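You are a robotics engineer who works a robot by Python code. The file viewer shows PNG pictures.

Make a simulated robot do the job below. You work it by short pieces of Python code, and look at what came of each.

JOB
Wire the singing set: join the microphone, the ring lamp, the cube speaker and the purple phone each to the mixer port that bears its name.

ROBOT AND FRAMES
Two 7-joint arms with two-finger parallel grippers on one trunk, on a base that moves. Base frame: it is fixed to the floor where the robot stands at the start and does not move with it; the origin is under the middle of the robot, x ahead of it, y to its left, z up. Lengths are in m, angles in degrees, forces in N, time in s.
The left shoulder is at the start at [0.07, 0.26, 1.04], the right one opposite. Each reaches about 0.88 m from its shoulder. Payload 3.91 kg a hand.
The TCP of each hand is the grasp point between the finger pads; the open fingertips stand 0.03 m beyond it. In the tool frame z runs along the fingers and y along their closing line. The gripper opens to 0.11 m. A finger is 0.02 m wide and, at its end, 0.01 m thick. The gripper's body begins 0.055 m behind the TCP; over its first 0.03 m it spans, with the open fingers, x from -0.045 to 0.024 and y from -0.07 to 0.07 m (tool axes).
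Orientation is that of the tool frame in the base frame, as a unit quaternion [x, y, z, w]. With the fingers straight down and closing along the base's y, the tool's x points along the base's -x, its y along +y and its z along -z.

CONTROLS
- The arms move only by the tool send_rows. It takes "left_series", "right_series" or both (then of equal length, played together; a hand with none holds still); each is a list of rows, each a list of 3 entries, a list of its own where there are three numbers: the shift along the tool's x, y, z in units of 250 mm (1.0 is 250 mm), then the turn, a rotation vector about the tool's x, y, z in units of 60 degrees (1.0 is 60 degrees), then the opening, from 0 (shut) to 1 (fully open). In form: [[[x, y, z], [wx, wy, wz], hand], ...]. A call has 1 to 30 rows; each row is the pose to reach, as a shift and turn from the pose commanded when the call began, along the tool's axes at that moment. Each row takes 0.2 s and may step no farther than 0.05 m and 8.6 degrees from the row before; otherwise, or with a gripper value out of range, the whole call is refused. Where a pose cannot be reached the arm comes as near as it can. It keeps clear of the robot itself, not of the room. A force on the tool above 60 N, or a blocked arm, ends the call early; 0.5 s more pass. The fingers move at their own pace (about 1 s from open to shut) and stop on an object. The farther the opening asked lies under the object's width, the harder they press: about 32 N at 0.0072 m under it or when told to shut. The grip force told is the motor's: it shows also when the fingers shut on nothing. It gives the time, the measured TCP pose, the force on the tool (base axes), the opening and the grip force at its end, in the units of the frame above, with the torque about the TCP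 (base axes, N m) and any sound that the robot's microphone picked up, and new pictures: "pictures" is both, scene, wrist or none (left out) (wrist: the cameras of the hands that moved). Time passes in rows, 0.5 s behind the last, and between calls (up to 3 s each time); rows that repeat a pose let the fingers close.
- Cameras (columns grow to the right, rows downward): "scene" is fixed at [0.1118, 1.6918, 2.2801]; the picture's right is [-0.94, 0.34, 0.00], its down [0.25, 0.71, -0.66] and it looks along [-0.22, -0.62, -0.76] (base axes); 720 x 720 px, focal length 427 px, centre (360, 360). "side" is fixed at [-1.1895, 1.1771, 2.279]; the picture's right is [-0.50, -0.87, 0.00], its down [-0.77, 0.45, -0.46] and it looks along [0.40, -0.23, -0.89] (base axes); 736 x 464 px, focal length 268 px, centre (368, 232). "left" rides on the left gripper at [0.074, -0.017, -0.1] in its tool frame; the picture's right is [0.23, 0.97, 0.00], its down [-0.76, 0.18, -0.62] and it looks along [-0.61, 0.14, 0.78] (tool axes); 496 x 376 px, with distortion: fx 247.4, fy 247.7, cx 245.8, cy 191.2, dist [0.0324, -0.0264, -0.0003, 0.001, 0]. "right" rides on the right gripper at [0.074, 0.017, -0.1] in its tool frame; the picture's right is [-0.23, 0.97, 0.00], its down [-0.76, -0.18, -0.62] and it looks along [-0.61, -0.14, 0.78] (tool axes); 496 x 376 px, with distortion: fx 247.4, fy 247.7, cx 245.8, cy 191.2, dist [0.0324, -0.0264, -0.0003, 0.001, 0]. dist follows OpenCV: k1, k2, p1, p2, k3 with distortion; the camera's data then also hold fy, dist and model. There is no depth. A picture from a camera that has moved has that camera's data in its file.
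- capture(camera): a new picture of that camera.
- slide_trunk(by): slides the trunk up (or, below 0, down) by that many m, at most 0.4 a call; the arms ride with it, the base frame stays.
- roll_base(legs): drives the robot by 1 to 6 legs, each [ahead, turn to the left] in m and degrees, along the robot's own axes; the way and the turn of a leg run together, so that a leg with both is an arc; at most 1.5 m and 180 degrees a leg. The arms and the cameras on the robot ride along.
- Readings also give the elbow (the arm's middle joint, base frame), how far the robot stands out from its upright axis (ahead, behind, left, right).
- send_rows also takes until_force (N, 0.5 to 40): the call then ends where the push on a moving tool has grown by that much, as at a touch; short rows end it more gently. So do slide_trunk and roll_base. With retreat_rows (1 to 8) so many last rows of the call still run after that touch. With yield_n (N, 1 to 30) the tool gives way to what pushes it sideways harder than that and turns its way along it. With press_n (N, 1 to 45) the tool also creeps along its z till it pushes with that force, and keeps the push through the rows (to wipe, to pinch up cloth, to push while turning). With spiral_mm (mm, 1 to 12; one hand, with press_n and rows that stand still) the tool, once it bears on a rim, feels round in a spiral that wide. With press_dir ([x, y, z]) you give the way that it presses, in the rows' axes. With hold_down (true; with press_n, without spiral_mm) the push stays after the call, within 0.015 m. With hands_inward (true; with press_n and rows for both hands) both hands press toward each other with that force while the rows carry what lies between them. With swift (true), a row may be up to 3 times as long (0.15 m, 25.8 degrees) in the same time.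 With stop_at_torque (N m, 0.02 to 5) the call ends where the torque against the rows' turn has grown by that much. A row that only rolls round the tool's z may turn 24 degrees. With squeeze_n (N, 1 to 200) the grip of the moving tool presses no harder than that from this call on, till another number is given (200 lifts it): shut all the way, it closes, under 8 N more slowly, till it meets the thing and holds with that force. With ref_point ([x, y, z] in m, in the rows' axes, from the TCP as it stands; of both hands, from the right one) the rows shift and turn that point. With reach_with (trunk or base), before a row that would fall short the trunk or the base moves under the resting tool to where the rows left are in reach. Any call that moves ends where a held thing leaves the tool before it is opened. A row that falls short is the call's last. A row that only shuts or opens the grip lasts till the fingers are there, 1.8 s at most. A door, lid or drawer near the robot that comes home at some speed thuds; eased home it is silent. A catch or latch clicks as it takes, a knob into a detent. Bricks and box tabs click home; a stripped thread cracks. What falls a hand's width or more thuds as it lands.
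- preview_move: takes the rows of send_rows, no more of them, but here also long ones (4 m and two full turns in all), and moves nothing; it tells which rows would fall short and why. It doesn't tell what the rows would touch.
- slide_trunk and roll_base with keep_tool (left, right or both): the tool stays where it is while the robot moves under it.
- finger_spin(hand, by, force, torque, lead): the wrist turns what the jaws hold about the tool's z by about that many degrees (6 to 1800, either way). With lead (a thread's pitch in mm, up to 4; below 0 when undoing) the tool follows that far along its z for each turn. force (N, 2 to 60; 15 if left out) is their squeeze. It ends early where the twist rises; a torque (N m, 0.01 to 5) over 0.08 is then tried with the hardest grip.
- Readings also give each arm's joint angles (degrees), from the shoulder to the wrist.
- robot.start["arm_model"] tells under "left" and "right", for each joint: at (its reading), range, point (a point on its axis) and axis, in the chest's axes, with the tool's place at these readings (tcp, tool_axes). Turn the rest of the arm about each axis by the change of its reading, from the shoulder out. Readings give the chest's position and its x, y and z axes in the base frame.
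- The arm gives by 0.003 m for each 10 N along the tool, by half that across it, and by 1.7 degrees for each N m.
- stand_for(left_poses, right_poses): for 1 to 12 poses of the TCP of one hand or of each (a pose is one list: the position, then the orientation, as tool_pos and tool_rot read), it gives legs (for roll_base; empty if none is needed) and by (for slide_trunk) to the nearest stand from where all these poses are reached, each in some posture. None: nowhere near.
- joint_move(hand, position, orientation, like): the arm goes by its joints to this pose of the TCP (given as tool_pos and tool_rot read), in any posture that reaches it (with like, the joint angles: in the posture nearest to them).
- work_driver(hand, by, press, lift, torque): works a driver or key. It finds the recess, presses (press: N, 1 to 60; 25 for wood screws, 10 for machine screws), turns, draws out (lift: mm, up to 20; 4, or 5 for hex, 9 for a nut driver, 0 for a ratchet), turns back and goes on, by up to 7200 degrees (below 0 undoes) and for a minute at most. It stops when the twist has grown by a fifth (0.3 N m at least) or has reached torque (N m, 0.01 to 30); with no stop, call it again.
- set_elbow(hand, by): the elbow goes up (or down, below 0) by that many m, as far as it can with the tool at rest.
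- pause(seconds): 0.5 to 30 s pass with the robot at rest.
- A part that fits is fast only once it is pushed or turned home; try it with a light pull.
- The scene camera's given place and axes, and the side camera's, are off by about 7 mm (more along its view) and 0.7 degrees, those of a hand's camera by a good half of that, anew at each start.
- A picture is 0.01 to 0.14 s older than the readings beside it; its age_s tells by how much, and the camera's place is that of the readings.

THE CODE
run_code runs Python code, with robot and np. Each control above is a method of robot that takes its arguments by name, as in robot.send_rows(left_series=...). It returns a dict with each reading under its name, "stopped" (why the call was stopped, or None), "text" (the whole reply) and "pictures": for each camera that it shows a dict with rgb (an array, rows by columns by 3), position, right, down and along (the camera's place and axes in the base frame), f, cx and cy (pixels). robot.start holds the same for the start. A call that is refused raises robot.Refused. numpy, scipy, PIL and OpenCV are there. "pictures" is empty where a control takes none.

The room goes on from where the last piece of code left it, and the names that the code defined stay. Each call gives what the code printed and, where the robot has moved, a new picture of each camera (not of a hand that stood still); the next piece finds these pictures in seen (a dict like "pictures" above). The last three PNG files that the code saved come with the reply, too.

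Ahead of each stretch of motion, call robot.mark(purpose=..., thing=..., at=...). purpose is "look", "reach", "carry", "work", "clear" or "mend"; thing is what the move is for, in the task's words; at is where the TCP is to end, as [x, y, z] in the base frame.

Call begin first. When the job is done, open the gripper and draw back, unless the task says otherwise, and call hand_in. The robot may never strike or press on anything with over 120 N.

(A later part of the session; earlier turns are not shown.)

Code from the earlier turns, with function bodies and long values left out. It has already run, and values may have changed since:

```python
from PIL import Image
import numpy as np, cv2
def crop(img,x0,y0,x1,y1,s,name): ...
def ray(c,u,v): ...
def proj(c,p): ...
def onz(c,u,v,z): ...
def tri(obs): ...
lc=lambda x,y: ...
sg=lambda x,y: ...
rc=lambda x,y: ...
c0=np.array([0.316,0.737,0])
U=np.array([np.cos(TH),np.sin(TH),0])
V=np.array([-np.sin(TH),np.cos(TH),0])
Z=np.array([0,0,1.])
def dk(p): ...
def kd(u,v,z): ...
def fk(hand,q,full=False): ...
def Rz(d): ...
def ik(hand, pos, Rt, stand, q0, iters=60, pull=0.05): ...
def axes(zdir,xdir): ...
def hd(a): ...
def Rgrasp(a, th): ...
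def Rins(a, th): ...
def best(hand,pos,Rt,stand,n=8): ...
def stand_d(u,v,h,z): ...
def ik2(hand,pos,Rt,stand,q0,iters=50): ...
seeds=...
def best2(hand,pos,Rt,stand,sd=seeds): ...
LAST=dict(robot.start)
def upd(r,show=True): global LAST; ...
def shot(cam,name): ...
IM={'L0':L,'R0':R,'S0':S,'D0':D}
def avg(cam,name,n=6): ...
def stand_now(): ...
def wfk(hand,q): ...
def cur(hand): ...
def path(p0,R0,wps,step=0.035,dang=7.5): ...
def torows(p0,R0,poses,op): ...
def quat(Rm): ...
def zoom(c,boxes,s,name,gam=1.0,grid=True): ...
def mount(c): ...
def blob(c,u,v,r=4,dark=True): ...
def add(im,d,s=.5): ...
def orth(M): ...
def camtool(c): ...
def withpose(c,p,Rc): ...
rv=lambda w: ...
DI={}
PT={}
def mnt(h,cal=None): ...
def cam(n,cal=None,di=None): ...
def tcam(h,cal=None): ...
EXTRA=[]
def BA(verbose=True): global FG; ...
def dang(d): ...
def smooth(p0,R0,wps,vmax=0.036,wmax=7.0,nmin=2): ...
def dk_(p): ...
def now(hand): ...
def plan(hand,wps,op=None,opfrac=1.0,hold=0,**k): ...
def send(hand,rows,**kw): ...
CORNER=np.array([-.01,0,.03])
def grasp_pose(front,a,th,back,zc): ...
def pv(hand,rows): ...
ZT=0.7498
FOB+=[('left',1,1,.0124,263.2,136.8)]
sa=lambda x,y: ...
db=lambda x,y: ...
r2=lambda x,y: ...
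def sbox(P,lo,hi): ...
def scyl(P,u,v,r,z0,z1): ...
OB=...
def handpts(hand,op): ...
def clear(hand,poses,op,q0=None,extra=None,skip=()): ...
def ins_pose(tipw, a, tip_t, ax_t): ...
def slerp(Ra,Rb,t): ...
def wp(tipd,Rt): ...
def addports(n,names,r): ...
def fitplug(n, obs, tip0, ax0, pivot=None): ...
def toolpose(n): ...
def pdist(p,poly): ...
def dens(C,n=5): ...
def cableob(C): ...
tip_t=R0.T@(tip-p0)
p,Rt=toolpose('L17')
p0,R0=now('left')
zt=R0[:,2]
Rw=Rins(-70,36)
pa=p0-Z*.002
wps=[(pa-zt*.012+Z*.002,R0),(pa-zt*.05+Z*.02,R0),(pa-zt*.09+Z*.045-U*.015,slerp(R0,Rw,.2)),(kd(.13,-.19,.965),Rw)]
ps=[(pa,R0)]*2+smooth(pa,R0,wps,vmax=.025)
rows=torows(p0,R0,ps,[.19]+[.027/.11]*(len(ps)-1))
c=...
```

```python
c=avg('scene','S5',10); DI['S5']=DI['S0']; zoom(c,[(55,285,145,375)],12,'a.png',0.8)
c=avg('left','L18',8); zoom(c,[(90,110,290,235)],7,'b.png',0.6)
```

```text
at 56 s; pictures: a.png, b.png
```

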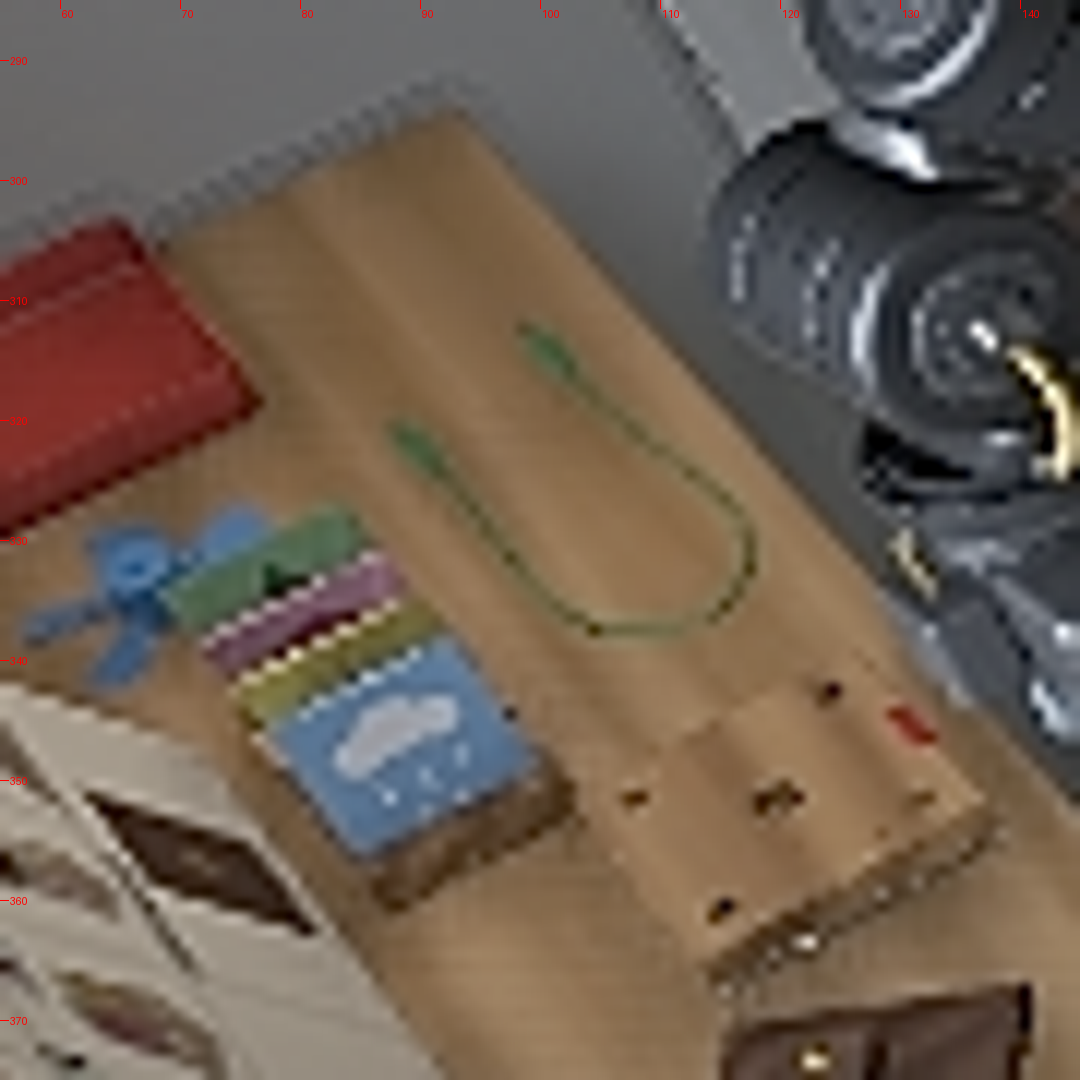

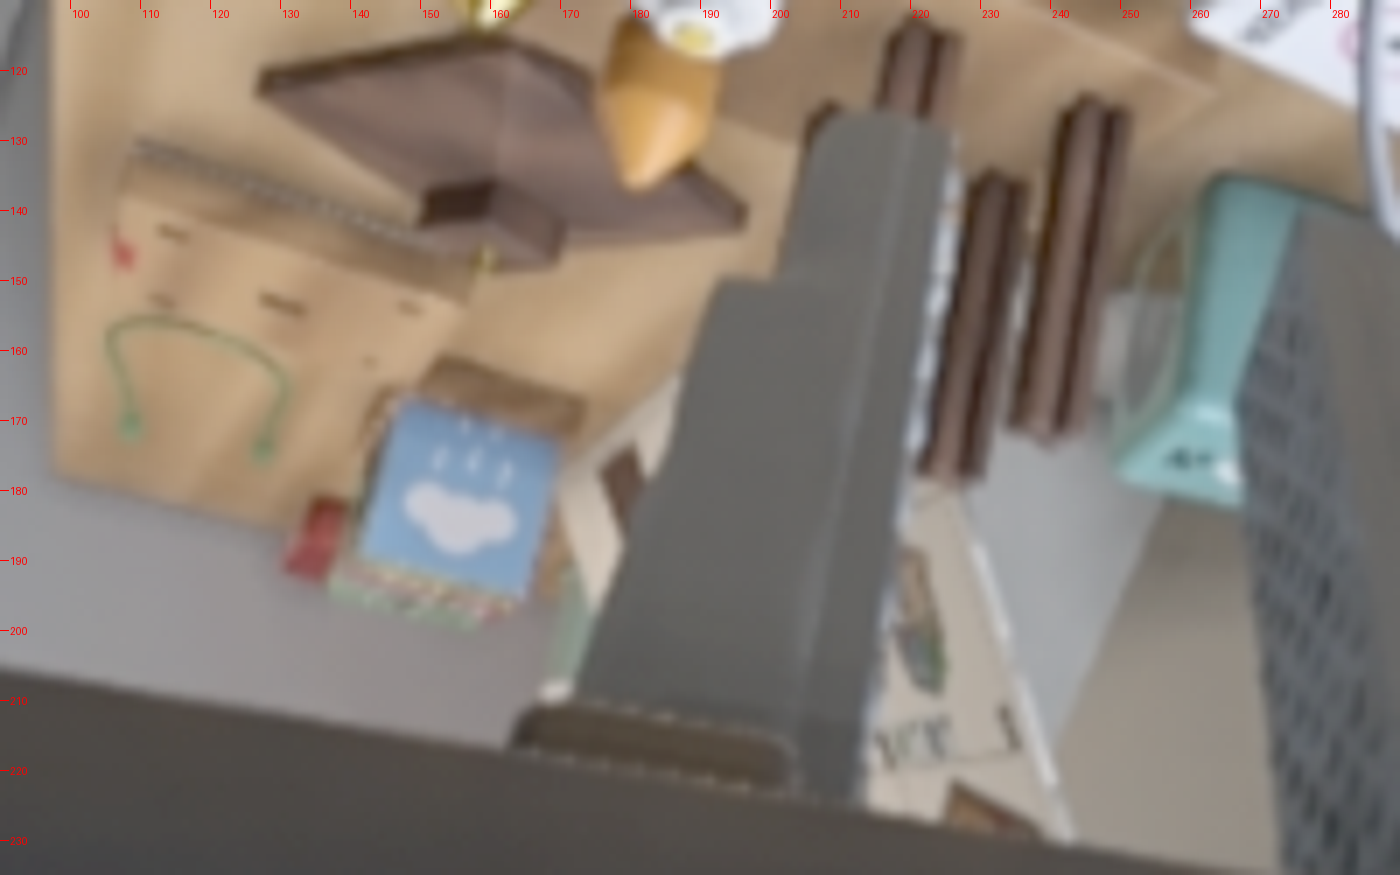

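```python
cs=cam('S5'); f=lambda x,y,z=.753:dk_(onz(cs,55+x/12,285+y/12,z))
G=np.array([f(*p) for p in[(525,326),(570,372),(640,440),(715,495),(750,545),(740,590),(690,625),(610,632),(560,610),(510,555),(440,472),(398,425)]]); print(G.round(3)); print('len',np.linalg.norm(np.diff(G,axis=0),axis=1).sum())
print('edge',f(460,110,.75),f(860,560,.75)); print('cards base',f(578,810,.75),f(385,910,.75),'block',f(995,835,.75),f(715,995,.75))
cl=cam('L18'); 
for n,a,b in(('cardTL',(450,640),(140.5,189)),('cardTR',(262,728),(165,195)),('poster bl',None,None)):
    if a: t=tri([(cs,55+a[0]/12,285+a[1]/12),(cl,*b)]);print(n,dk(t[0]),t[1])
print('red',f(265,405,.775),f(115,215,.775))
print('g R0',dk(onz(cam('R0'),120+148/4,130+508/4,.754)),dk(onz(cam('R0'),120+400/4,130+385/4,.752)))
# poster left edge: line through corner and far point, seen in L18
t=tri([(cs,38,381),(cam('D0'),260+370/6,20+222/6)]);print(dk(t[0]))
for px in((227.5,182),(235,205),(243,229)):
    o,d=ray(cl,*px); o=dk_(o); d=np.array([d@U,d@V,d[2]]); print(px,[(o+d*(v-o[1])/d[1]).round(3) for v in(-.58,-.6)])
st=stand_now()
for n,(p,Rt) in {'g1 hover':(kd(.045,-1.09,.85),Rgrasp(-90,36)),'g1':(kd(.045,-1.135,.776),Rgrasp(-90,36)),'g2':(kd(.11,-1.11,.776),Rgrasp(-90,36)),
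   'K-10':(kd(.335,-.502,.875),Rins(-10,36)),'K-10,30':(kd(.335,-.502,.875),Rins(-10,30)),'K0':(kd(.335,-.505,.875),Rins(0,36)),'K-20':(kd(.335,-.5,.875),Rins(-20,36))}.items():
    o=best2('right',p,Rt,st); print(n,[(round(m),np.round(q).astype(int).tolist()) for m,q in o[:3]])
```

```text
[[ 0.042 -1.153  0.753]
 [ 0.04  -1.112  0.753]
 [ 0.037 -1.05   0.753]
 [ 0.029 -0.996  0.753]
 [ 0.031 -0.957  0.753]
 [ 0.046 -0.935  0.753]
 [ 0.069 -0.93   0.753]
 [ 0.094 -0.95   0.753]
 [ 0.103 -0.976  0.753]
 [ 0.105 -1.022  0.753]
 [ 0.105 -1.091  0.753]
 [ 0.106 -1.131  0.753]]
len 0.46235830396750094
edge [ 0.0024 -1.3178  0.75  ] [ 0.0025 -0.9201  0.75  ]
cards base [ 0.1447 -0.867   0.75  ] [ 0.2206 -0.8692  0.75  ] block [ 0.0333 -0.7373  0.75  ] [ 0.148  -0.7362  0.75  ]
cardTL [ 0.1457 -0.8776  0.8427] [[0.2, -0.2], [0.5, 0.0]]
cardTR [ 0.2175 -0.8824  0.8419] [[-0.2, 0.2], [-0.3, 0.0]]
red [ 0.1421 -1.1528  0.775 ] [ 0.1411 -1.3184  0.775 ]
g R0 [ 0.0464 -1.1288  0.754 ] [ 0.0635 -0.9326  0.752 ]
[ 0.3907 -0.5804  1.0177]
(227.5, 182) [array([ 0.29, -0.58,  0.84]), array([ 0.299, -0.6  ,  0.833])]
(235, 205) [array([ 0.318, -0.58 ,  0.887]), array([ 0.328, -0.6  ,  0.882])]
(243, 229) [array([ 0.348, -0.58 ,  0.936]), array([ 0.359, -0.6  ,  0.933])]
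g1 hover [(19, [66, -4, 81, 100, 46, -14, 108]), (4, [-62, 135, 3, 98, -65, -22, 55]), (-14, [4, 48, 16, 102, -24, -109, -83])]
g1 [(26, [61, 3, 89, 87, 36, -13, 117]), (1, [2, 55, -7, 88, 31, -94, -112]), (1, [3, 53, 10, 87, -36, -94, -63])]
g2 [(25, [66, 2, 91, 77, 34, -1, 119]), (2, [72, 60, -94, 64, -82, -53, 17]), (1, [20, 52, -24, 77, 38, -94, -117])]
K-10 [(6, [76, 10, -60, 57, -78, -56, 133]), (6, [73, 9, -51, 57, -78, -63, 128]), (4, [52, -1, -33, 70, 38, -91, 6])]
K-10,30 [(4, [80, 8, -64, 49, -80, -47, 133]), (4, [78, 7, -57, 49, -80, -52, 130]), (1, [54, -3, -29, 66, 35, -94, 6])]
K0 [(9, [75, 14, -59, 63, -75, -51, 123]), (9, [74, 14, -58, 63, -75, -52, 122]), (6, [49, -3, -23, 75, 27, -89, 1])]
K-20 [(6, [59, -13, -27, 51, 78, -78, -25]), (6, [70, 3, -39, 51, -78, -78, 128]), (4, [78, 5, -62, 49, -80, -58, 143])]
at 56 s; pictures: none, as the robot has not moved
```

```python
sdR=[[75,14,-59,63,-75,-51,123],[50,0,-30,75,20,-85,10]]; sdL=[[75,25,-70,80,-57,-20,90]]
res=[]
for u in(-.42,-.37,-.33):
  for v in(-.42,-.35,-.28):
    for h in(-10,5,15):
      for z in(1.12,1.2,1.28):
        st=stand_d(u,v,h,z)
        if np.hypot(st[0]-.472,st[1]-.258)<.33: continue
        a=best2('right',kd(.325,-.502,.87),Rins(-8,36),st,sdR[:1]); b=best2('left',kd(.25,-.333,.83),Rins(-30,36),st,sdL)
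        res.append((round(min(a[0][0] if a else -50,b[0][0] if b else -50)),u,v,h,z,np.round(a[0][1]) if a else None,round(b[0][0]) if b else None))
res.sort(key=lambda a:-a[0])
for r in res[:12]:print(r)
print([r for r in res if r[1:4]==(-.42,-.42,5)])
for q in([66,-4,81,100,46,-14,108],[61,3,89,87,36,-13,117],[2,55,-7,88,31,-94,-112],[-62,135,3,98,-65,-22,55],LAST['right_joint angles']):
    p,Rt,pts=wfk('right',q);print(dk(p),dk(pts[3]),dk(pts[4]))
```

```text
(32, -0.33, -0.28, -10, 1.28, array([ 47.,  12., -50.,  72., -40., -63.,  84.]), 34)
(31, -0.42, -0.42, 5, 1.28, array([ 52.,   9., -50.,  57., -31., -64.,  85.]), 32)
(31, -0.37, -0.28, -10, 1.28, array([ 52.,   8., -52.,  59., -35., -57.,  80.]), 37)
(26, -0.42, -0.28, -10, 1.2, array([ 63.,   3., -48.,  48., -43., -56.,  80.]), 29)
(25, -0.42, -0.35, 5, 1.2, array([ 54.,  16., -36.,  68., -57., -70.,  97.]), 26)
(25, -0.37, -0.35, 5, 1.28, array([ 42.,  19., -40.,  77., -41., -70.,  89.]), 28)
(24, -0.37, -0.35, -10, 1.28, array([ 53.,   1., -55.,  55., -31., -60.,  80.]), 42)
(23, -0.42, -0.35, 5, 1.28, array([ 49.,  16., -46.,  63., -36., -62.,  85.]), 23)
(23, -0.42, -0.28, -10, 1.28, array([ 58.,   0., -51.,  37., -27., -48.,  68.]), 35)
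(23, -0.37, -0.35, -10, 1.2, array([ 57.,   1., -46.,  62., -50., -69.,  90.]), 23)
(22, -0.37, -0.28, -10, 1.2, array([ 57.,   8., -45.,  65., -55., -64.,  93.]), 22)
(22, -0.33, -0.28, 5, 1.28, array([ 36.,  27., -34.,  89., -54., -69.,  98.]), 22)
[(31, -0.42, -0.42, 5, 1.28, array([ 52.,   9., -50.,  57., -31., -64.,  85.]), 32), (21, -0.42, -0.42, 5, 1.2, array([ 55.,   8., -39.,  64., -48., -74.,  92.]), 31), (5, -0.42, -0.42, 5, 1.12, array([ 73.,   9., -53.,  60., -79., -61., 130.]), 23)]
[ 0.0489 -1.0849  0.845 ] [ 0.0226 -0.6415  0.9691] [ 0.0657 -0.8696  0.9999]
[ 0.0445 -1.1354  0.7731] [ 0.0078 -0.6897  0.9371] [ 0.0593 -0.9179  0.9256]
[ 0.0455 -1.1333  0.7768] [-0.2568 -0.9738  0.9001] [-0.0258 -0.9673  0.8626]
[ 0.041  -1.0917  0.8464] [-0.0485 -0.9119  1.2179] [ 0.0665 -0.891   1.015 ]
[ 0.0271 -0.3229  1.124 ] [-0.098  -0.5584  1.4018] [-0.0341 -0.3371  1.3594]
at 56 s; pictures: none, as the robot has not moved
```

```python
s0=stand_now()
sd=seeds+[[61,3,89,87,36,-13,117],[72,60,-94,64,-82,-53,17],[2,55,-7,88,31,-94,-112],[40,40,-50,60,-40,-70,0],[30,20,40,60,30,-50,150]]
for z in(1.2,1.26):
    st=(s0[0],s0[1],s0[2],z)
    for n,(p,Rt) in {'hover':(kd(.045,-1.10,.84),Rgrasp(-90,38)),'g1':(kd(.042,-1.12,.776),Rgrasp(-90,38)),'up':(kd(.16,-.63,1.27),Rins(-8,36)),'K':(kd(.325,-.502,.87),Rins(-8,36))}.items():
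        o=best2('right',p,Rt,st,sd); u=[]
        for m,q in o:
            if all(np.abs(q-w).max()>15 for _,w in u): u.append((m,q))
        print(z,n,[(round(m),np.round(q).astype(int).tolist()) for m,q in u[:4]])
```

```text
1.2 hover [(22, [56, -1, 83, 90, 42, -15, 122]), (-2, [0, 52, 1, 92, -2, -97, -85]), (-2, [2, 49, 9, 91, -31, -97, -66]), (-3, [7, 56, -21, 89, 51, -98, -122])]
1.2 g1 [(26, [58, 3, 99, 80, 26, -8, 122]), (14, [27, 62, -38, 71, -70, -72, -4]), (12, [52, 65, -81, 70, -72, -57, 15]), (11, [7, 55, -8, 78, -43, -84, -42])]
1.2 up []
1.2 K [(24, [57, 10, -42, 63, -54, -71, 100]), (16, [44, -4, -28, 68, 36, -79, 4]), (15, [48, 6, -31, 69, -28, -80, 68])]
1.26 hover [(22, [59, -1, 98, 83, 27, -8, 122]), (7, [57, 63, -88, 72, -77, -56, 23]), (6, [5, 49, -18, 81, 43, -89, -116]), (6, [5, 52, -5, 82, -38, -89, -48])]
1.26 g1 [(28, [54, 5, 105, 69, 20, -2, 126]), (28, [28, 59, -51, 63, -51, -67, -12]), (28, [39, 60, -69, 62, -56, -60, 0]), (22, [19, 58, -36, 66, -42, -73, -27])]
1.26 up []
1.26 K [(29, [53, 10, -49, 60, -38, -66, 90]), (24, [47, 7, -39, 63, -20, -71, 66]), (21, [41, -2, -28, 63, 21, -71, 19])]
at 56 s; pictures: none, as the robot has not moved
```

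```python
def Rae(a,e,roll):
    R0_=Rgrasp(a,e); return R0_@rv([0,0,np.radians(roll)])
print('x dir for roll 90',dk_(c0+Rae(0,20,90)[:,0]))
st=(s0[0],s0[1],s0[2],1.27)
sd2=[[39,60,-69,62,-56,-60,0],[53,10,-49,60,-38,-66,90],[80,30,-60,90,-50,-30,60]]
res=[]
for pos in((.16,-.5,1.25),(.22,-.52,1.25),(.16,-.6,1.25)):
  for a in(-30,0,25,50):
    for e in(10,25,40):
      for roll in(60,100):
        o=best2('right',kd(*pos),Rae(a,e,roll),st,sd2)
        if o: res.append((round(o[0][0]),pos,a,e,roll,np.round(o[0][1]).astype(int).tolist()))
res.sort(key=lambda a:-a[0])
for r in res[:25]:print(r)
```

```text
x dir for roll 90 [ 0. -1.  0.]
(34, (0.22, -0.52, 1.25), 50, 25, 60, [88, 47, -65, 110, -50, -12, -17])
(34, (0.22, -0.52, 1.25), 50, 25, 100, [88, 47, -65, 110, -50, -12, 23])
(30, (0.22, -0.52, 1.25), 50, 10, 60, [68, 48, -48, 114, -38, -18, -31])
(30, (0.22, -0.52, 1.25), 50, 10, 100, [67, 47, -47, 114, -39, -18, 9])
(25, (0.22, -0.52, 1.25), 50, 40, 60, [105, 42, -81, 103, -59, -2, -9])
(25, (0.22, -0.52, 1.25), 50, 40, 100, [105, 42, -81, 103, -59, -2, 31])
(24, (0.16, -0.5, 1.25), 50, 40, 60, [108, 43, -82, 117, -60, -6, 4])
(24, (0.16, -0.5, 1.25), 50, 40, 100, [108, 43, -82, 117, -60, -6, 44])
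(23, (0.22, -0.52, 1.25), 25, 25, 60, [104, 40, -84, 119, -61, -38, 20])
(23, (0.22, -0.52, 1.25), 25, 25, 100, [104, 40, -83, 119, -61, -38, 60])
(23, (0.16, -0.6, 1.25), 50, 40, 60, [105, 57, -77, 117, -61, 2, -7])
(23, (0.16, -0.6, 1.25), 50, 40, 100, [105, 57, -77, 117, -61, 2, 33])
(21, (0.22, -0.52, 1.25), 25, 10, 60, [77, 42, -59, 123, -47, -55, -8])
(21, (0.22, -0.52, 1.25), 25, 10, 100, [78, 43, -61, 123, -47, -55, 32])
(21, (0.16, -0.6, 1.25), 50, 25, 60, [85, 62, -59, 123, -51, -6, -14])
(21, (0.16, -0.6, 1.25), 50, 25, 100, [84, 62, -59, 123, -51, -6, 26])
(20, (0.16, -0.5, 1.25), 50, 25, 60, [92, 48, -68, 124, -52, -19, -4])
(20, (0.16, -0.5, 1.25), 50, 25, 100, [92, 48, -68, 124, -52, -19, 36])
(18, (0.22, -0.52, 1.25), 25, 40, 60, [115, 35, -92, 110, -66, -19, 25])
(18, (0.16, -0.6, 1.25), 50, 10, 60, [62, 64, -43, 126, -35, -11, -26])
(18, (0.16, -0.6, 1.25), 50, 10, 100, [60, 64, -41, 126, -36, -11, 14])
(17, (0.16, -0.5, 1.25), 50, 10, 60, [69, 49, -50, 127, -40, -27, -22])
(17, (0.16, -0.5, 1.25), 50, 10, 100, [69, 49, -50, 127, -40, -27, 18])
(17, (0.22, -0.52, 1.25), 25, 40, 100, [114, 35, -92, 110, -67, -19, 65])
(16, (0.16, -0.5, 1.25), 25, 40, 60, [122, 32, -97, 122, -68, -20, 42])
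at 56 s; pictures: none, as the robot has not moved
```

```python
hp=kd(.043,-1.12,.825);hR=Rgrasp(-89,38)
robot.mark(purpose='reach',thing="the green lead for the cube speaker",at=hp.tolist())
r=upd(robot.slide_trunk(by=0.15)); print(LAST['chest position'])
o=best2('right',hp,hR,stand_now(),[[39,60,-69,62,-56,-60,0],[57,63,-88,72,-77,-56,23],[28,59,-51,63,-51,-67,-12]])
for m,q in o: print(round(m),np.round(q))
OB['cards']=lambda P:sbox(P,[.143,-1.06,.75],[.225,-.865,.845]); OB['red']=lambda P:sbox(P,[.135,-1.33,.75],[.29,-1.15,.778]); OB['block']=lambda P:sbox(P,[.03,-.855,.75],[.15,-.735,.772])
OB['door']=lambda P:sbox(P,[-2,-1.6,0],[1,-1.34,3])
q0=np.array(LAST['right_joint angles']);q1=o[0][1]
js=[wfk('right',q0+(q1-q0)*s) for s in np.linspace(0,1,11)]
for p,Rt,pts in js:print(dk(p),dk(pts[3]),dk(p+Rt@[.074,.017,-.1]))
clear('right',[(p,Rt) for p,Rt,_ in js],.11)
```

```text
t 58.2 stopped None
  left desk [ 0.1296 -0.1894  1.1166] F [0.2, 0.2, -0.2] op 0.0266 gf 0.0 q [92.0, 43.0, -79.7, 100.3, -66.0, 14.1, 77.0]
  right desk [ 0.0276 -0.3216  1.2717] F [0.1, 0.3, -0.4] op 0.11 gf 0.0 q [141.7, -9.5, -114.0, 84.5, -60.1, 53.7, -172.4]
[0.1135, 0.1798, 1.2692]
21 [ 28.  63. -46.  70. -63. -69.  -6.]
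19 [ 37.  64. -61.  69. -65. -64.   2.]
18 [ 43.  64. -70.  68. -66. -61.   6.]
[ 0.0278 -0.323   1.2715] [-0.0958 -0.5588  1.5507] [-0.0475 -0.3133  1.3715]
[ 0.0729 -0.3115  1.2473] [-0.0369 -0.5989  1.5064] [ 0.0053 -0.2996  1.3525]
[ 0.1264 -0.3162  1.2186] [ 0.009  -0.6414  1.4486] [ 0.0744 -0.301   1.3319]
[ 0.1857 -0.3436  1.1784] [ 0.0381 -0.6859  1.3818] [ 0.1563 -0.329   1.2996]
[ 0.2422 -0.398   1.1217] [ 0.0483 -0.7319  1.3117] [ 0.2379 -0.3914  1.247 ]
[ 0.2839 -0.4808  1.0486] [ 0.0393 -0.7787  1.244 ] [ 0.2993 -0.489   1.1729]
[ 0.2986 -0.5897  0.9661] [ 0.0127 -0.8252  1.1848] [ 0.3218 -0.6144  1.087 ]
[ 0.2782 -0.7185  0.8874] [-0.028  -0.8704  1.1388] [ 0.2958 -0.753   1.0068]
[ 0.2222 -0.8576  0.8288] [-0.0779 -0.9129  1.1099] [ 0.226  -0.887   0.9508]
[ 0.1387 -0.9955  0.8051] [-0.1313 -0.9515  1.0997] [ 0.1287 -1.0013  0.9301]
[ 0.043 -1.12   0.825] [-0.1819 -0.9849  1.1082] [ 0.0254 -1.0871  0.9449]
clear {'desk': (0.0221, 9, [-0.01, -0.065, 0.03]), 'poster': (-0.0426, 7, [0.01, 0.065, 0.03]), 'cards': (-0.0405, 8, [-0.01, 0.065, 0.03]), 'red': (0.0364, 10, [-0.01, -0.065, 0.03])} jm 99 None
at 58 s; pictures: scene, right, left, side
```

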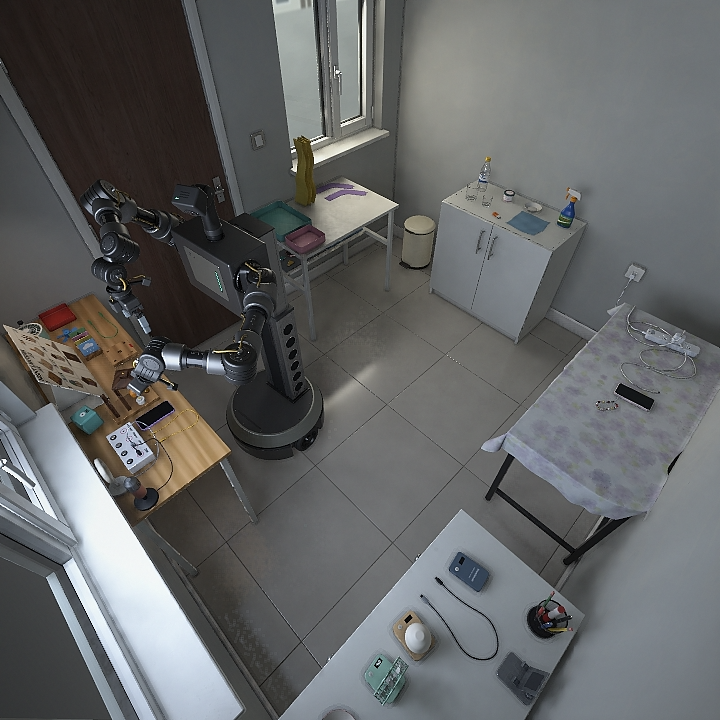

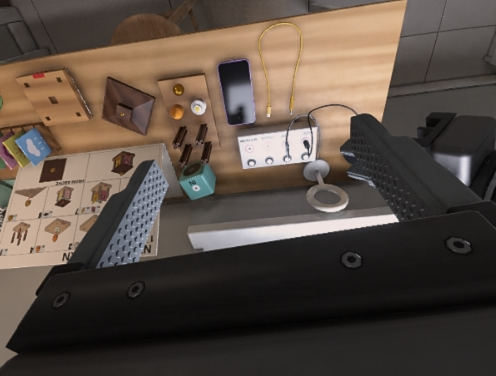

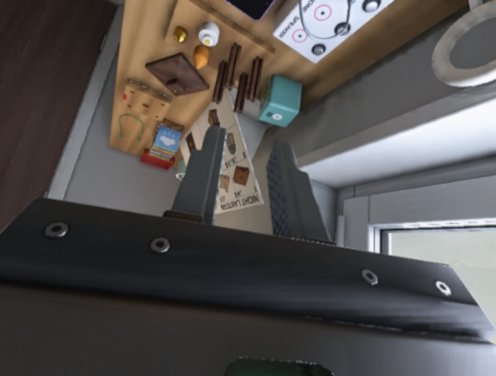

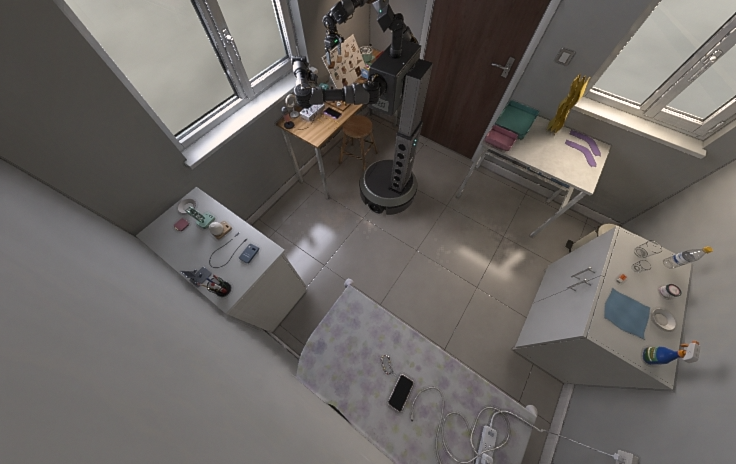

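```python
c=avg('right','R9',6); shot('left','L19')
for pos,a,e,ro in(((.03,-1.04,1.0),-55,40,0),((.02,-1.06,.98),-60,40,0),((.03,-1.02,1.04),-45,40,0)):
    vp,vR=kd(*pos),Rae(a,e,ro)
    o=best2('right',vp,vR,stand_now(),[[60,60,-70,90,-60,-45,-10]]); q1=o[0][1]; print(pos,round(o[0][0]),np.round(q1))
    js=[wfk('right',q0+(q1-q0)*s) for s in np.linspace(0,1,15)]
    print([dk(p).round(2).tolist() for p,_,_ in js[::2]])
    clear('right',[(p,Rt) for p,Rt,_ in js],.11)
    ps=smooth(vp,vR,[(hp,hR)]); clear('right',ps,.05,q1)
```

```text
(0.03, -1.04, 1.0) 5 [ 49.  87. -63. 119. -79. -58.   1.]
[[0.03, -0.32, 1.27], [0.08, -0.36, 1.23], [0.14, -0.42, 1.18], [0.18, -0.51, 1.11], [0.19, -0.62, 1.04], [0.17, -0.76, 0.98], [0.11, -0.91, 0.96], [0.03, -1.04, 1.0]]
clear {} jm 99 None
clear {'cards': (0.0313, 6, [-0.045, -0.07, -0.055])} jm 4 [ 41.  64. -68.  69. -66. -62.   5.]
(0.02, -1.06, 0.98) 8 [ 45.  87. -63. 115. -76. -59.   3.]
[[0.03, -0.32, 1.27], [0.09, -0.36, 1.23], [0.14, -0.41, 1.17], [0.18, -0.5, 1.1], [0.2, -0.62, 1.02], [0.17, -0.77, 0.96], [0.1, -0.92, 0.94], [0.02, -1.06, 0.98]]
clear {'poster': (0.0365, 7, [0.01, 0.065, 0.03])} jm 99 None
clear {'cards': (0.0313, 5, [-0.045, -0.07, -0.055])} jm 7 [ 40.  64. -66.  69. -66. -62.   5.]
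(0.03, -1.02, 1.04) 14 [ 36.  94. -48. 126. -70. -53. -11.]
[[0.03, -0.32, 1.27], [0.07, -0.35, 1.23], [0.12, -0.4, 1.18], [0.16, -0.48, 1.11], [0.17, -0.6, 1.05], [0.15, -0.75, 0.99], [0.1, -0.9, 0.98], [0.03, -1.02, 1.04]]
clear {} jm 99 None
clear {'cards': (0.0313, 7, [-0.045, -0.07, -0.055])} jm 6 [ 39.  64. -64.  69. -66. -63.   3.]
at 58 s; pictures: none, as the robot has not moved
```

```python
print('elbow',dk(wfk('right',q1)[2][3]))
r=upd(robot.joint_move(hand='right',position=vp.tolist(),orientation=quat(vR),like=q1.tolist()))
shot('right','R10')
hp=kd(.042,-1.118,.81)
p0,R0=now('right'); ps=smooth(p0,R0,[(kd(.03,-1.075,.91),slerp(R0,hR,.6)),(hp,hR)])
clear('right',ps,.05,LAST['right_joint angles'])
rows=torows(p0,R0,ps,np.clip(np.linspace(1,0.1,len(ps)+1)[1:],.036/.11,1))
if pv('right',rows):
    r=send('right',rows)
    c=avg('right','R11',8); Image.fromarray(c['rgb'][:260]).resize((1488,780),Image.LANCZOS).save('a.png')
    Image.fromarray(IM['R10']['rgb'][:260]).resize((1488,780),Image.LANCZOS).save('b.png')
```

```text
elbow [-0.2742 -1.0478  1.2859]
t 62.3 stopped None
  left desk [ 0.1297 -0.191   1.117 ] F [-0.5, -0.2, 0.3] op 0.0266 gf 0.2 q [91.4, 43.0, -79.9, 100.2, -65.6, 13.7, 76.6]
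  right desk [ 0.0297 -1.0189  1.0403] F [-0.8, -0.2, 0.1] op 0.11 gf 0.1 q [39.5, 94.5, -52.4, 125.7, -67.3, -53.8, -13.0]
clear {'desk': (0.0337, 7, [-0.01, -0.025, 0.03]), 'cards': (0.0323, 7, [-0.045, -0.07, -0.055])} jm 6 [ 36.  62. -63.  66. -60. -64.  -1.]
8 rows: every row is in reach
t 64.3 stopped None | desk [ 0.0428 -1.1216  0.8109] F [0.2, 0.3, 0.9] T [-0.02, 0.03, -0.02] op 0.0362 gf 0.1 q [34.8, 61.7, -59.8, 65.2, -58.9, -64.6, -3.5]
   > right joints allow a turn about the tool's z of: [360.0, -210.0]
at 64 s; pictures: scene, right, side, a.png, b.png
```

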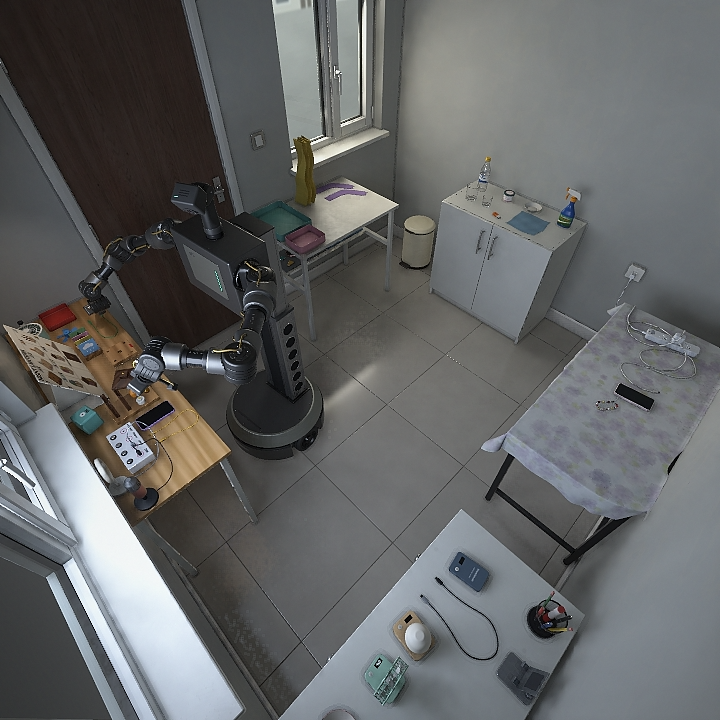

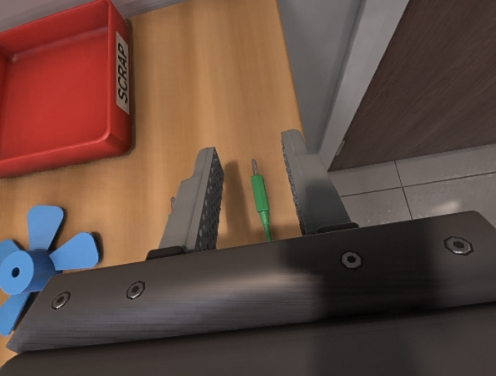

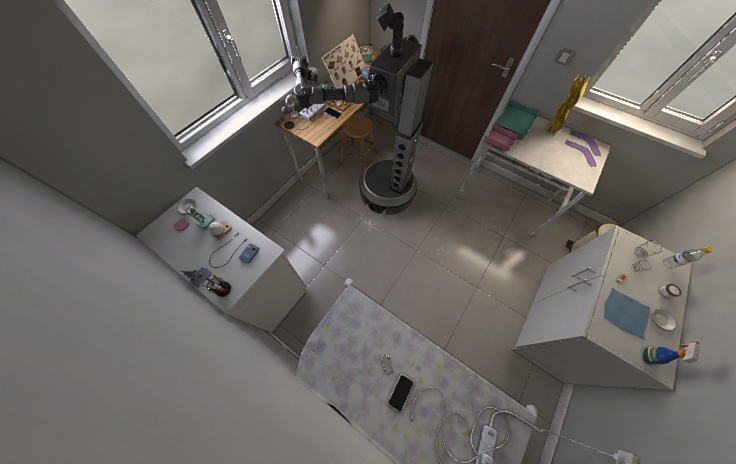

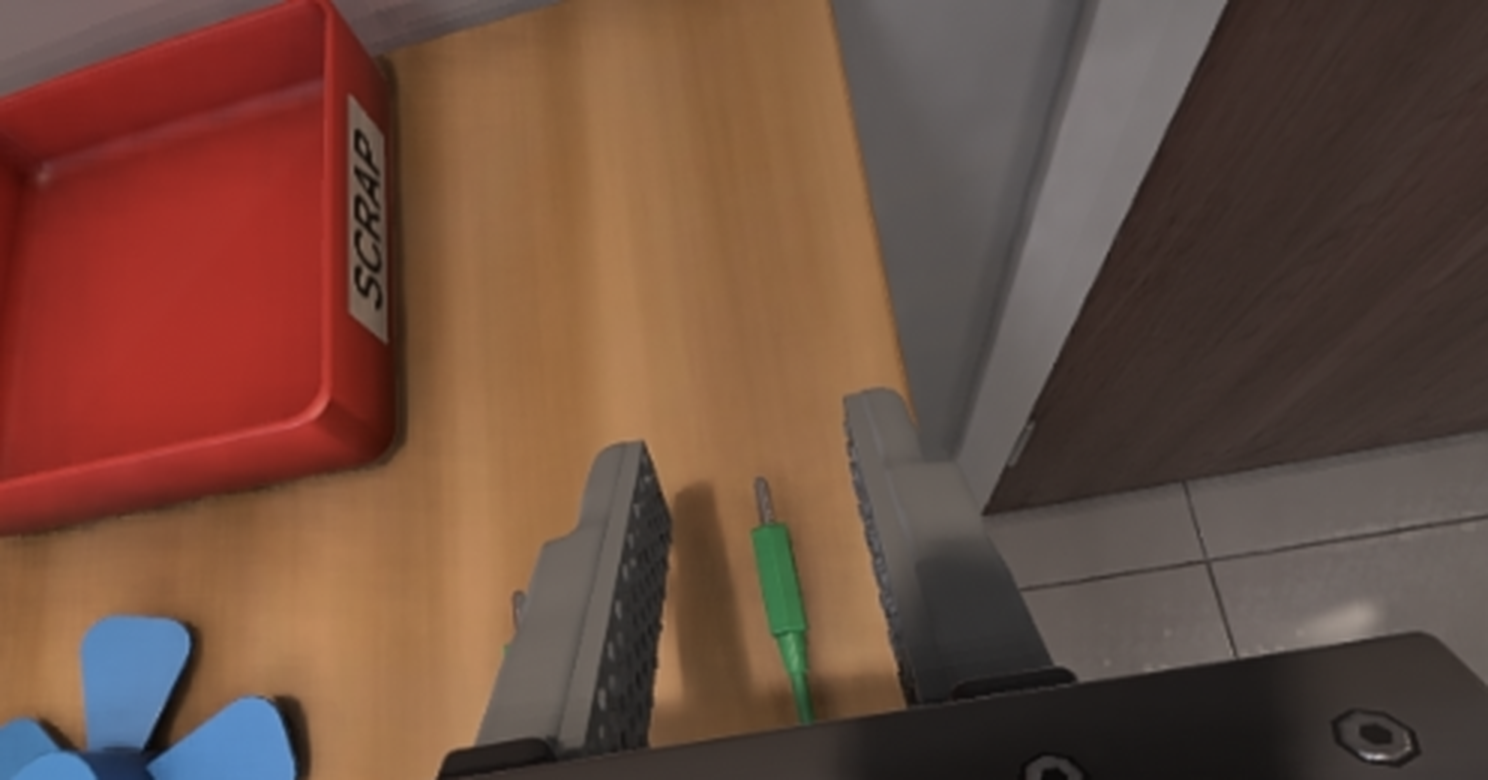

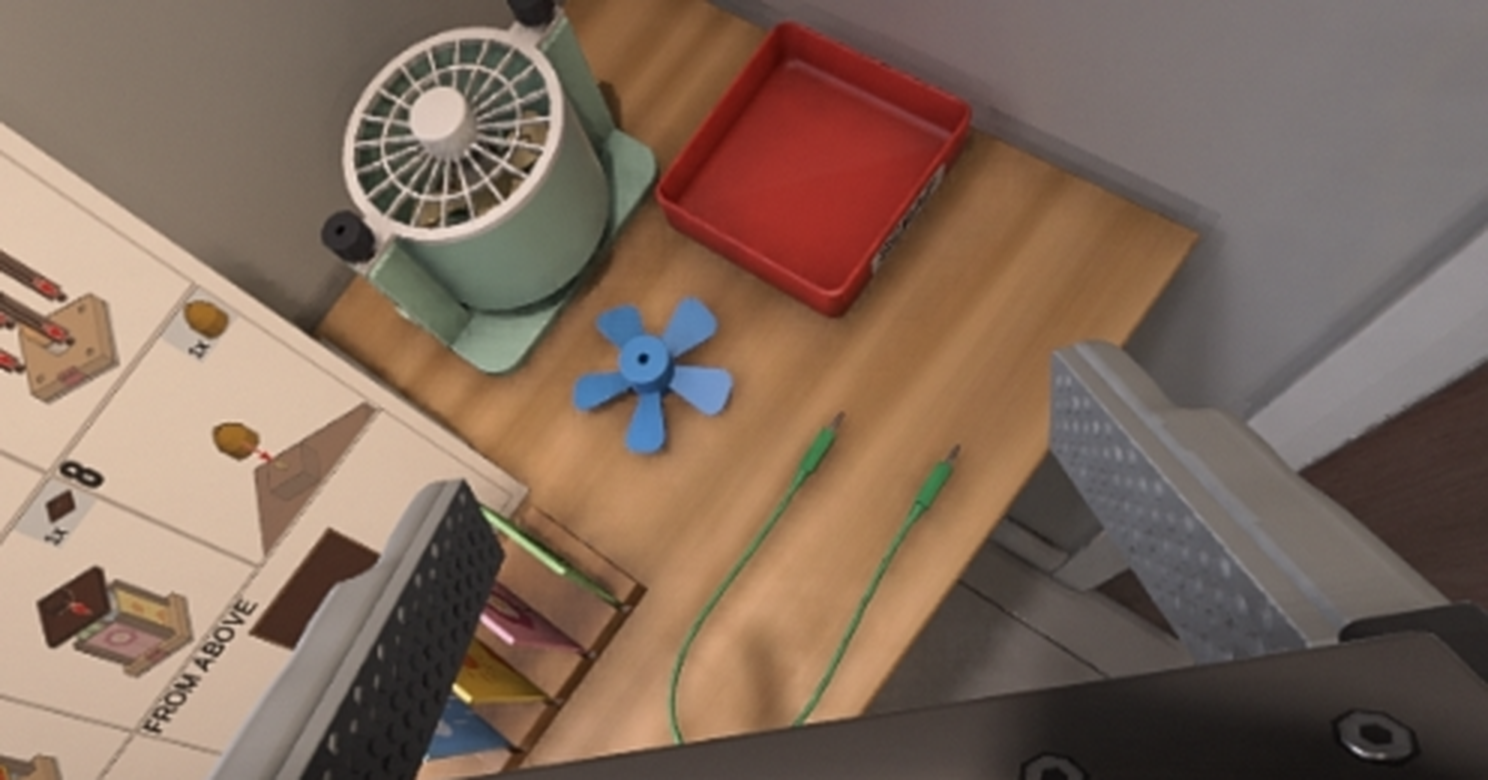

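```python
zoom(IM['R11'],[(195,120,305,225)],10,'a.png',0.7)
zoom(IM['R10'],[(255,130,330,180),(200,105,230,135)],12,'b.png',0.8)
zoom(IM['R11'],[(0,255,40,290),(160,190,190,225)],14,'c.png',0.8)
```

```text
at 64 s; pictures: a.png, b.png, c.png
```

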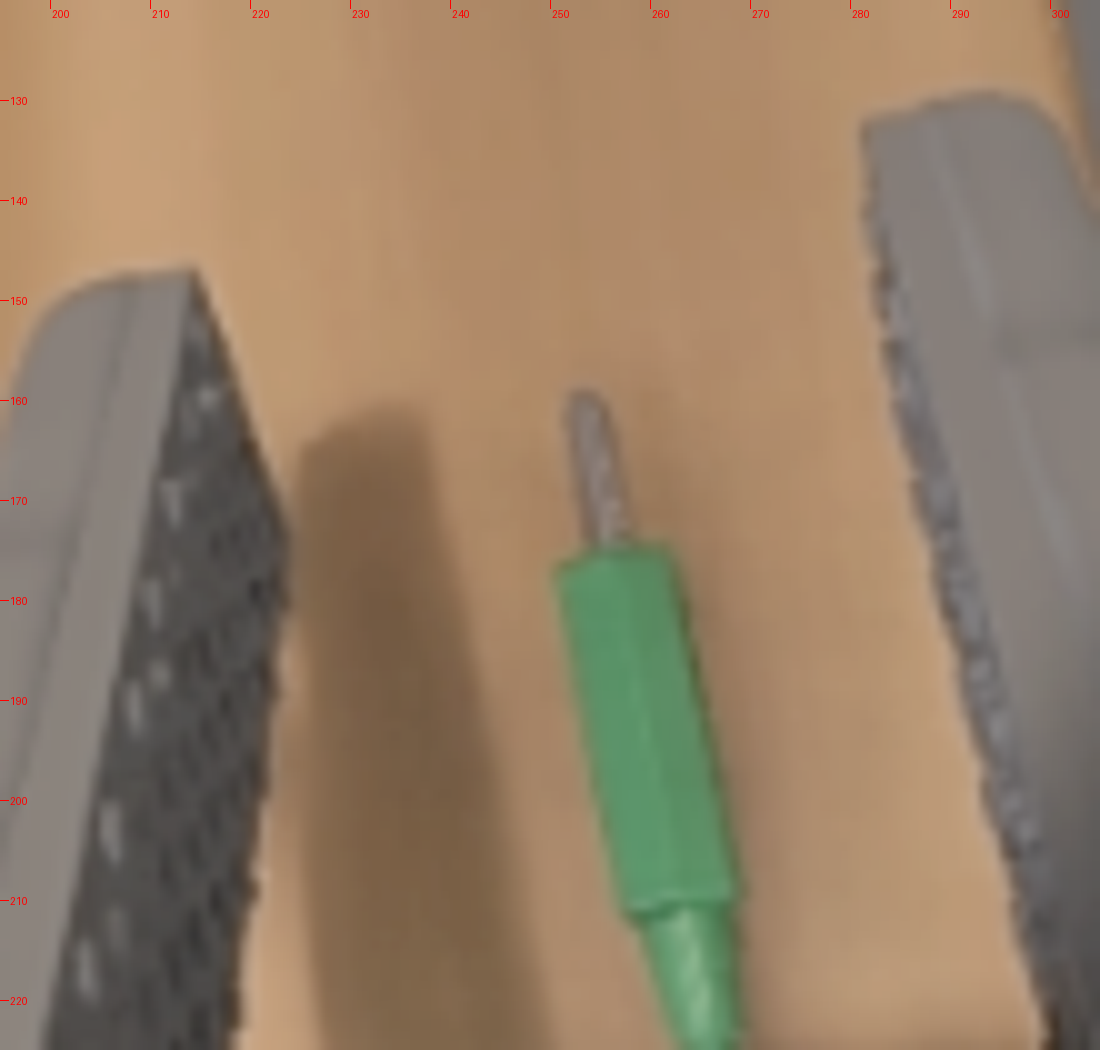

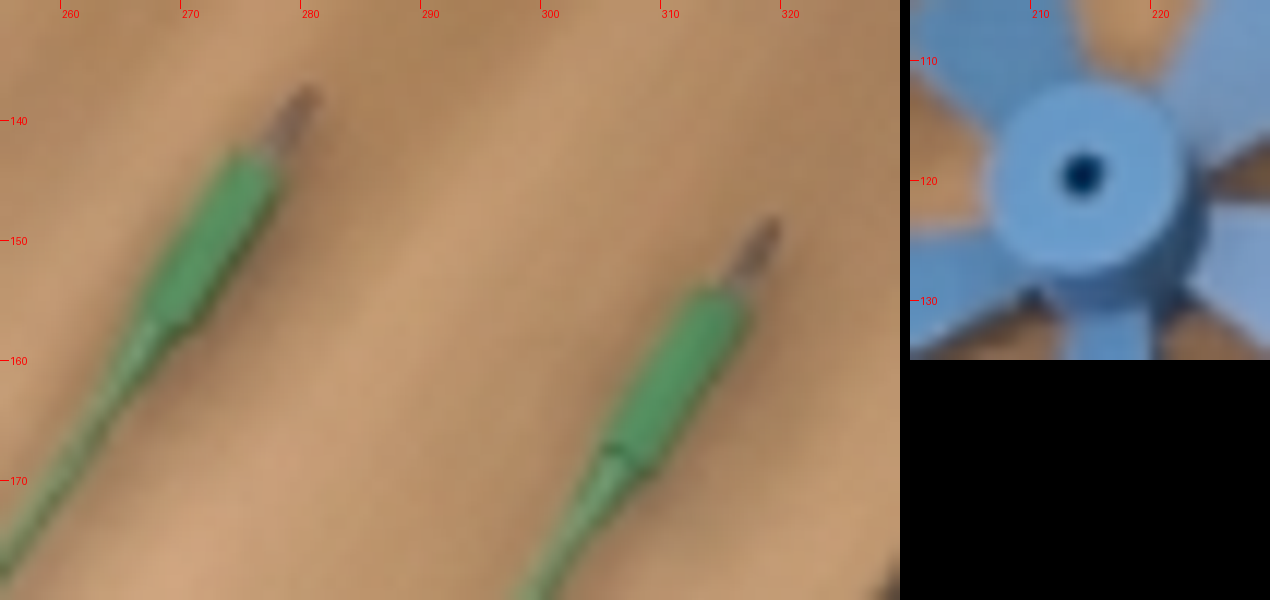

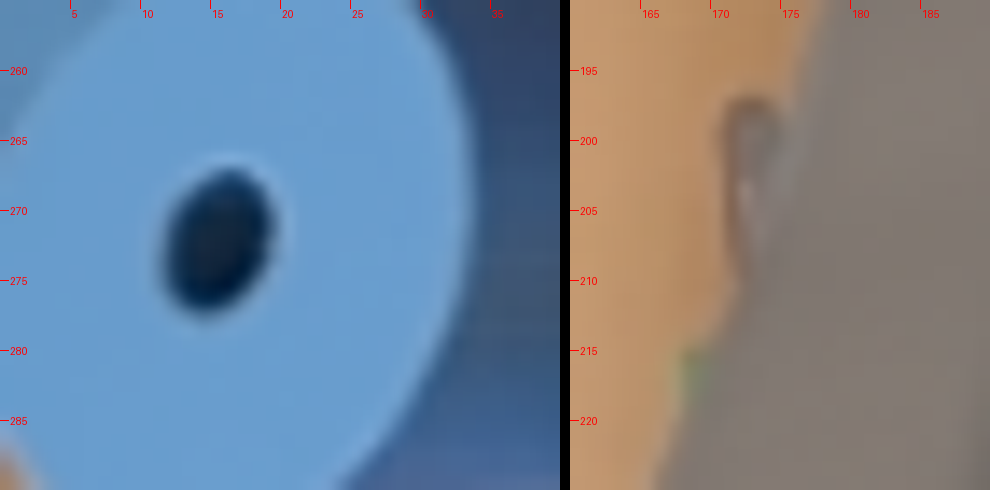

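```python
add('R11',dict(GT=(253.2,158.7),GF=(256.2,175.6),GB=(263.0,210.6),G2=(172.8,196.7),HUB=(15.6,272.3)),.5)
add('R10',dict(GT=(319.8,147.9),GF=(315.4,154.8),GB=(307.2,168.2),G2=(281.2,137.0),HUB=(214.3,119.5)),.5)
add('S5',dict(HUB=(55+133/12,285+566/12)),.6)
FOB+=[('right',1,-1,.0362,214.3,146.4),('right',-1,-1,.0362,223.8,173.5),('right',1,1,.0362,281.0,131.7)]
EXTRA.append(lambda pt:[(pt[k][2]-ZT-.0042)/.0012 for k in('GT','GF','GB','G2')])
addports('L18',['P3','P4'],[3.5,3]); addports('R9',['P4'],[1.8]); addports('L19',['P3','P4'],[2.2,2.2])
print(proj(cam('L19'),PT['K']),proj(cam('R9'),PT['K']))
addports('L19',['K'],[1.8]); addports('R9',['K'],[1.6])
BA()
ag=dang(PT['GT']-PT['GB']); print(ag,np.linalg.norm(PT['GT']-PT['GF']),np.linalg.norm(PT['GB']-PT['GF']))
```

```text
L18 P3 [314.2 101.2] (np.float64(314.2), np.float64(100.86))
L18 P4 [289.9 116.9] (np.float64(289.77), np.float64(116.45))
R9 P4 [249.7 149.2] (np.float64(249.78), np.float64(148.8))
L19 P3 [322.6  14.1] (np.float64(322.76), np.float64(13.18))
L19 P4 [300.  37.] (np.float64(299.98), np.float64(36.09))
[277.2336 117.6391] [196.1186 188.6483]
L19 K [277.2 117.6] (np.float64(277.42), np.float64(116.93))
R9 K [196.1 188.6] (np.float64(196.08), np.float64(188.3))
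rms 0.38185435755938446 FG mm [-0.2451  0.8696 -0.45  ]
left [-4.7544  0.1995  0.6061] [ 0.1966 -0.0927 -0.3182]
right [-2.2949 -3.5973  2.8348] [-0.1597  0.1765  0.0044]
CB [ 0.1805 -0.2851  0.7554] [0.8 0.7 0.9]
CT [ 0.2063 -0.2884  0.7538] [0.8 0.6 0.9]
G2 [ 0.1102 -1.1385  0.7541] [0.9 0.7 1.2]
GB [ 0.0436 -1.1172  0.7539] [0.6 0.7 1.2]
GF [ 0.0449 -1.1434  0.754 ] [0.7 0.7 1.2]
GT [ 0.0454 -1.1569  0.754 ] [0.7 0.8 1.2]
HUB [ 0.2205 -1.0977  0.7741] [2. 1. 2.]
JT [ 0.2084 -0.2323  0.7548] [0.7 0.4 0.7]
K [ 0.3499 -0.5044  0.8301] [1.6 0.9 1.4]
MBL [ 0.3296 -0.1732  0.7915] [1.5 0.8 1.5]
MBR [ 0.329  -0.3716  0.7929] [1.7 0.9 1.3]
MF [ 0.1912 -0.0836  0.7556] [0.5 0.4 0.6]
MFL [ 0.2321 -0.1734  0.7913] [0.9 0.4 0.9]
MFR [ 0.2312 -0.3709  0.7933] [1.3 0.9 1.3]
MT [ 0.2212 -0.0818  0.7556] [0.6 0.4 0.6]
P1 [ 0.2682 -0.2013  0.794 ] [0.6 0.3 0.5]
P2 [ 0.2681 -0.2494  0.794 ] [0.6 0.4 0.5]
P3 [ 0.2683 -0.2973  0.794 ] [0.6 0.4 0.5]
P4 [ 0.2682 -0.3454  0.794 ] [0.6 0.5 0.5]
UB [ 0.1432 -0.1824  0.7563] [0.5 0.4 0.9]
UF [ 0.1668 -0.1838  0.7569] [0.6 0.4 0.8]
UT [ 0.1762 -0.1844  0.7557] [0.6 0.4 1. ]
big []
fingers [-0.1 -0.1 -0.1  0.3  0.   0.1  0.  -0.1  0.   0.  -0.6 -0.5 -0.2 -0.7
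 -0.3  0.1 -0.1  0.1  0.2 -0.   0.3 -0.3  0.3 -0.   0.4  0.1  0.5  0.5
 -0.2  0.5]
-87.49069651431331 0.01343185239232381 0.02629438207704239
at 64 s; pictures: none, as the robot has not moved
```

```python
p0,R0=toolpose('R11')
gp,gR=grasp_pose(PT['GF'].copy(),ag,36,.0165,ZT-.003)
g1=gp+Z*.009
ps=smooth(p0,R0,[(g1,gR)],vmax=.008)+path(g1,gR,[(gp,gR)],step=.002)
robot.mark(purpose='reach',thing="the green lead's front plug",at=(gp+Z*.003).tolist())
r=send('right',torows(p0,R0,ps,.028/.11),until_force=2.5)
p,Rt=now('right'); zc=(p+Rt@CORNER)[2]; print('corner',dk(p+Rt@CORNER))
if r['stopped']:
    r=send('right',torows(p,Rt,[(p+Z*.0006,Rt)]*4,[.15,.06,0,0]))
c=avg('right','R12',6); zoom(c,[(215,100,285,200)],10,'a.png',0.8)
```

```text
t 67.2 stopped stopped in row 10 (right hand): the force on the tool changed by as much as was asked; the commanded pose now lies on the row's line, as far along as the tool got | desk [ 0.0434 -1.1089  0.7764] F [0.3, 0.2, 0.5] T [-0.01, 0.01, 0.01] op 0.0282 gf 0.1 q [33.7, 58.8, -65.0, 63.1, -49.4, -65.4, -6.4]
   > right joints allow a turn about the tool's z of: [360.0, -210.0]
   > stopped in row 10 (right hand): the force on the tool changed by as much as was asked; the commanded pose now lies on the row's line, as far along as the tool got
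corner [ 0.0442 -1.1271  0.7501]
t 68.3 stopped None | desk [ 0.0433 -1.1075  0.7774] F [0.5, -0.2, 0.5] T [-0.04, 0.0, -0.03] op 0.0084 gf 32.1 q [33.7, 58.9, -64.9, 63.2, -49.6, -65.4, -6.4]
   > right joints allow a turn about the tool's z of: [360.0, -210.0]
at 68 s; pictures: scene, right, side, a.png
```

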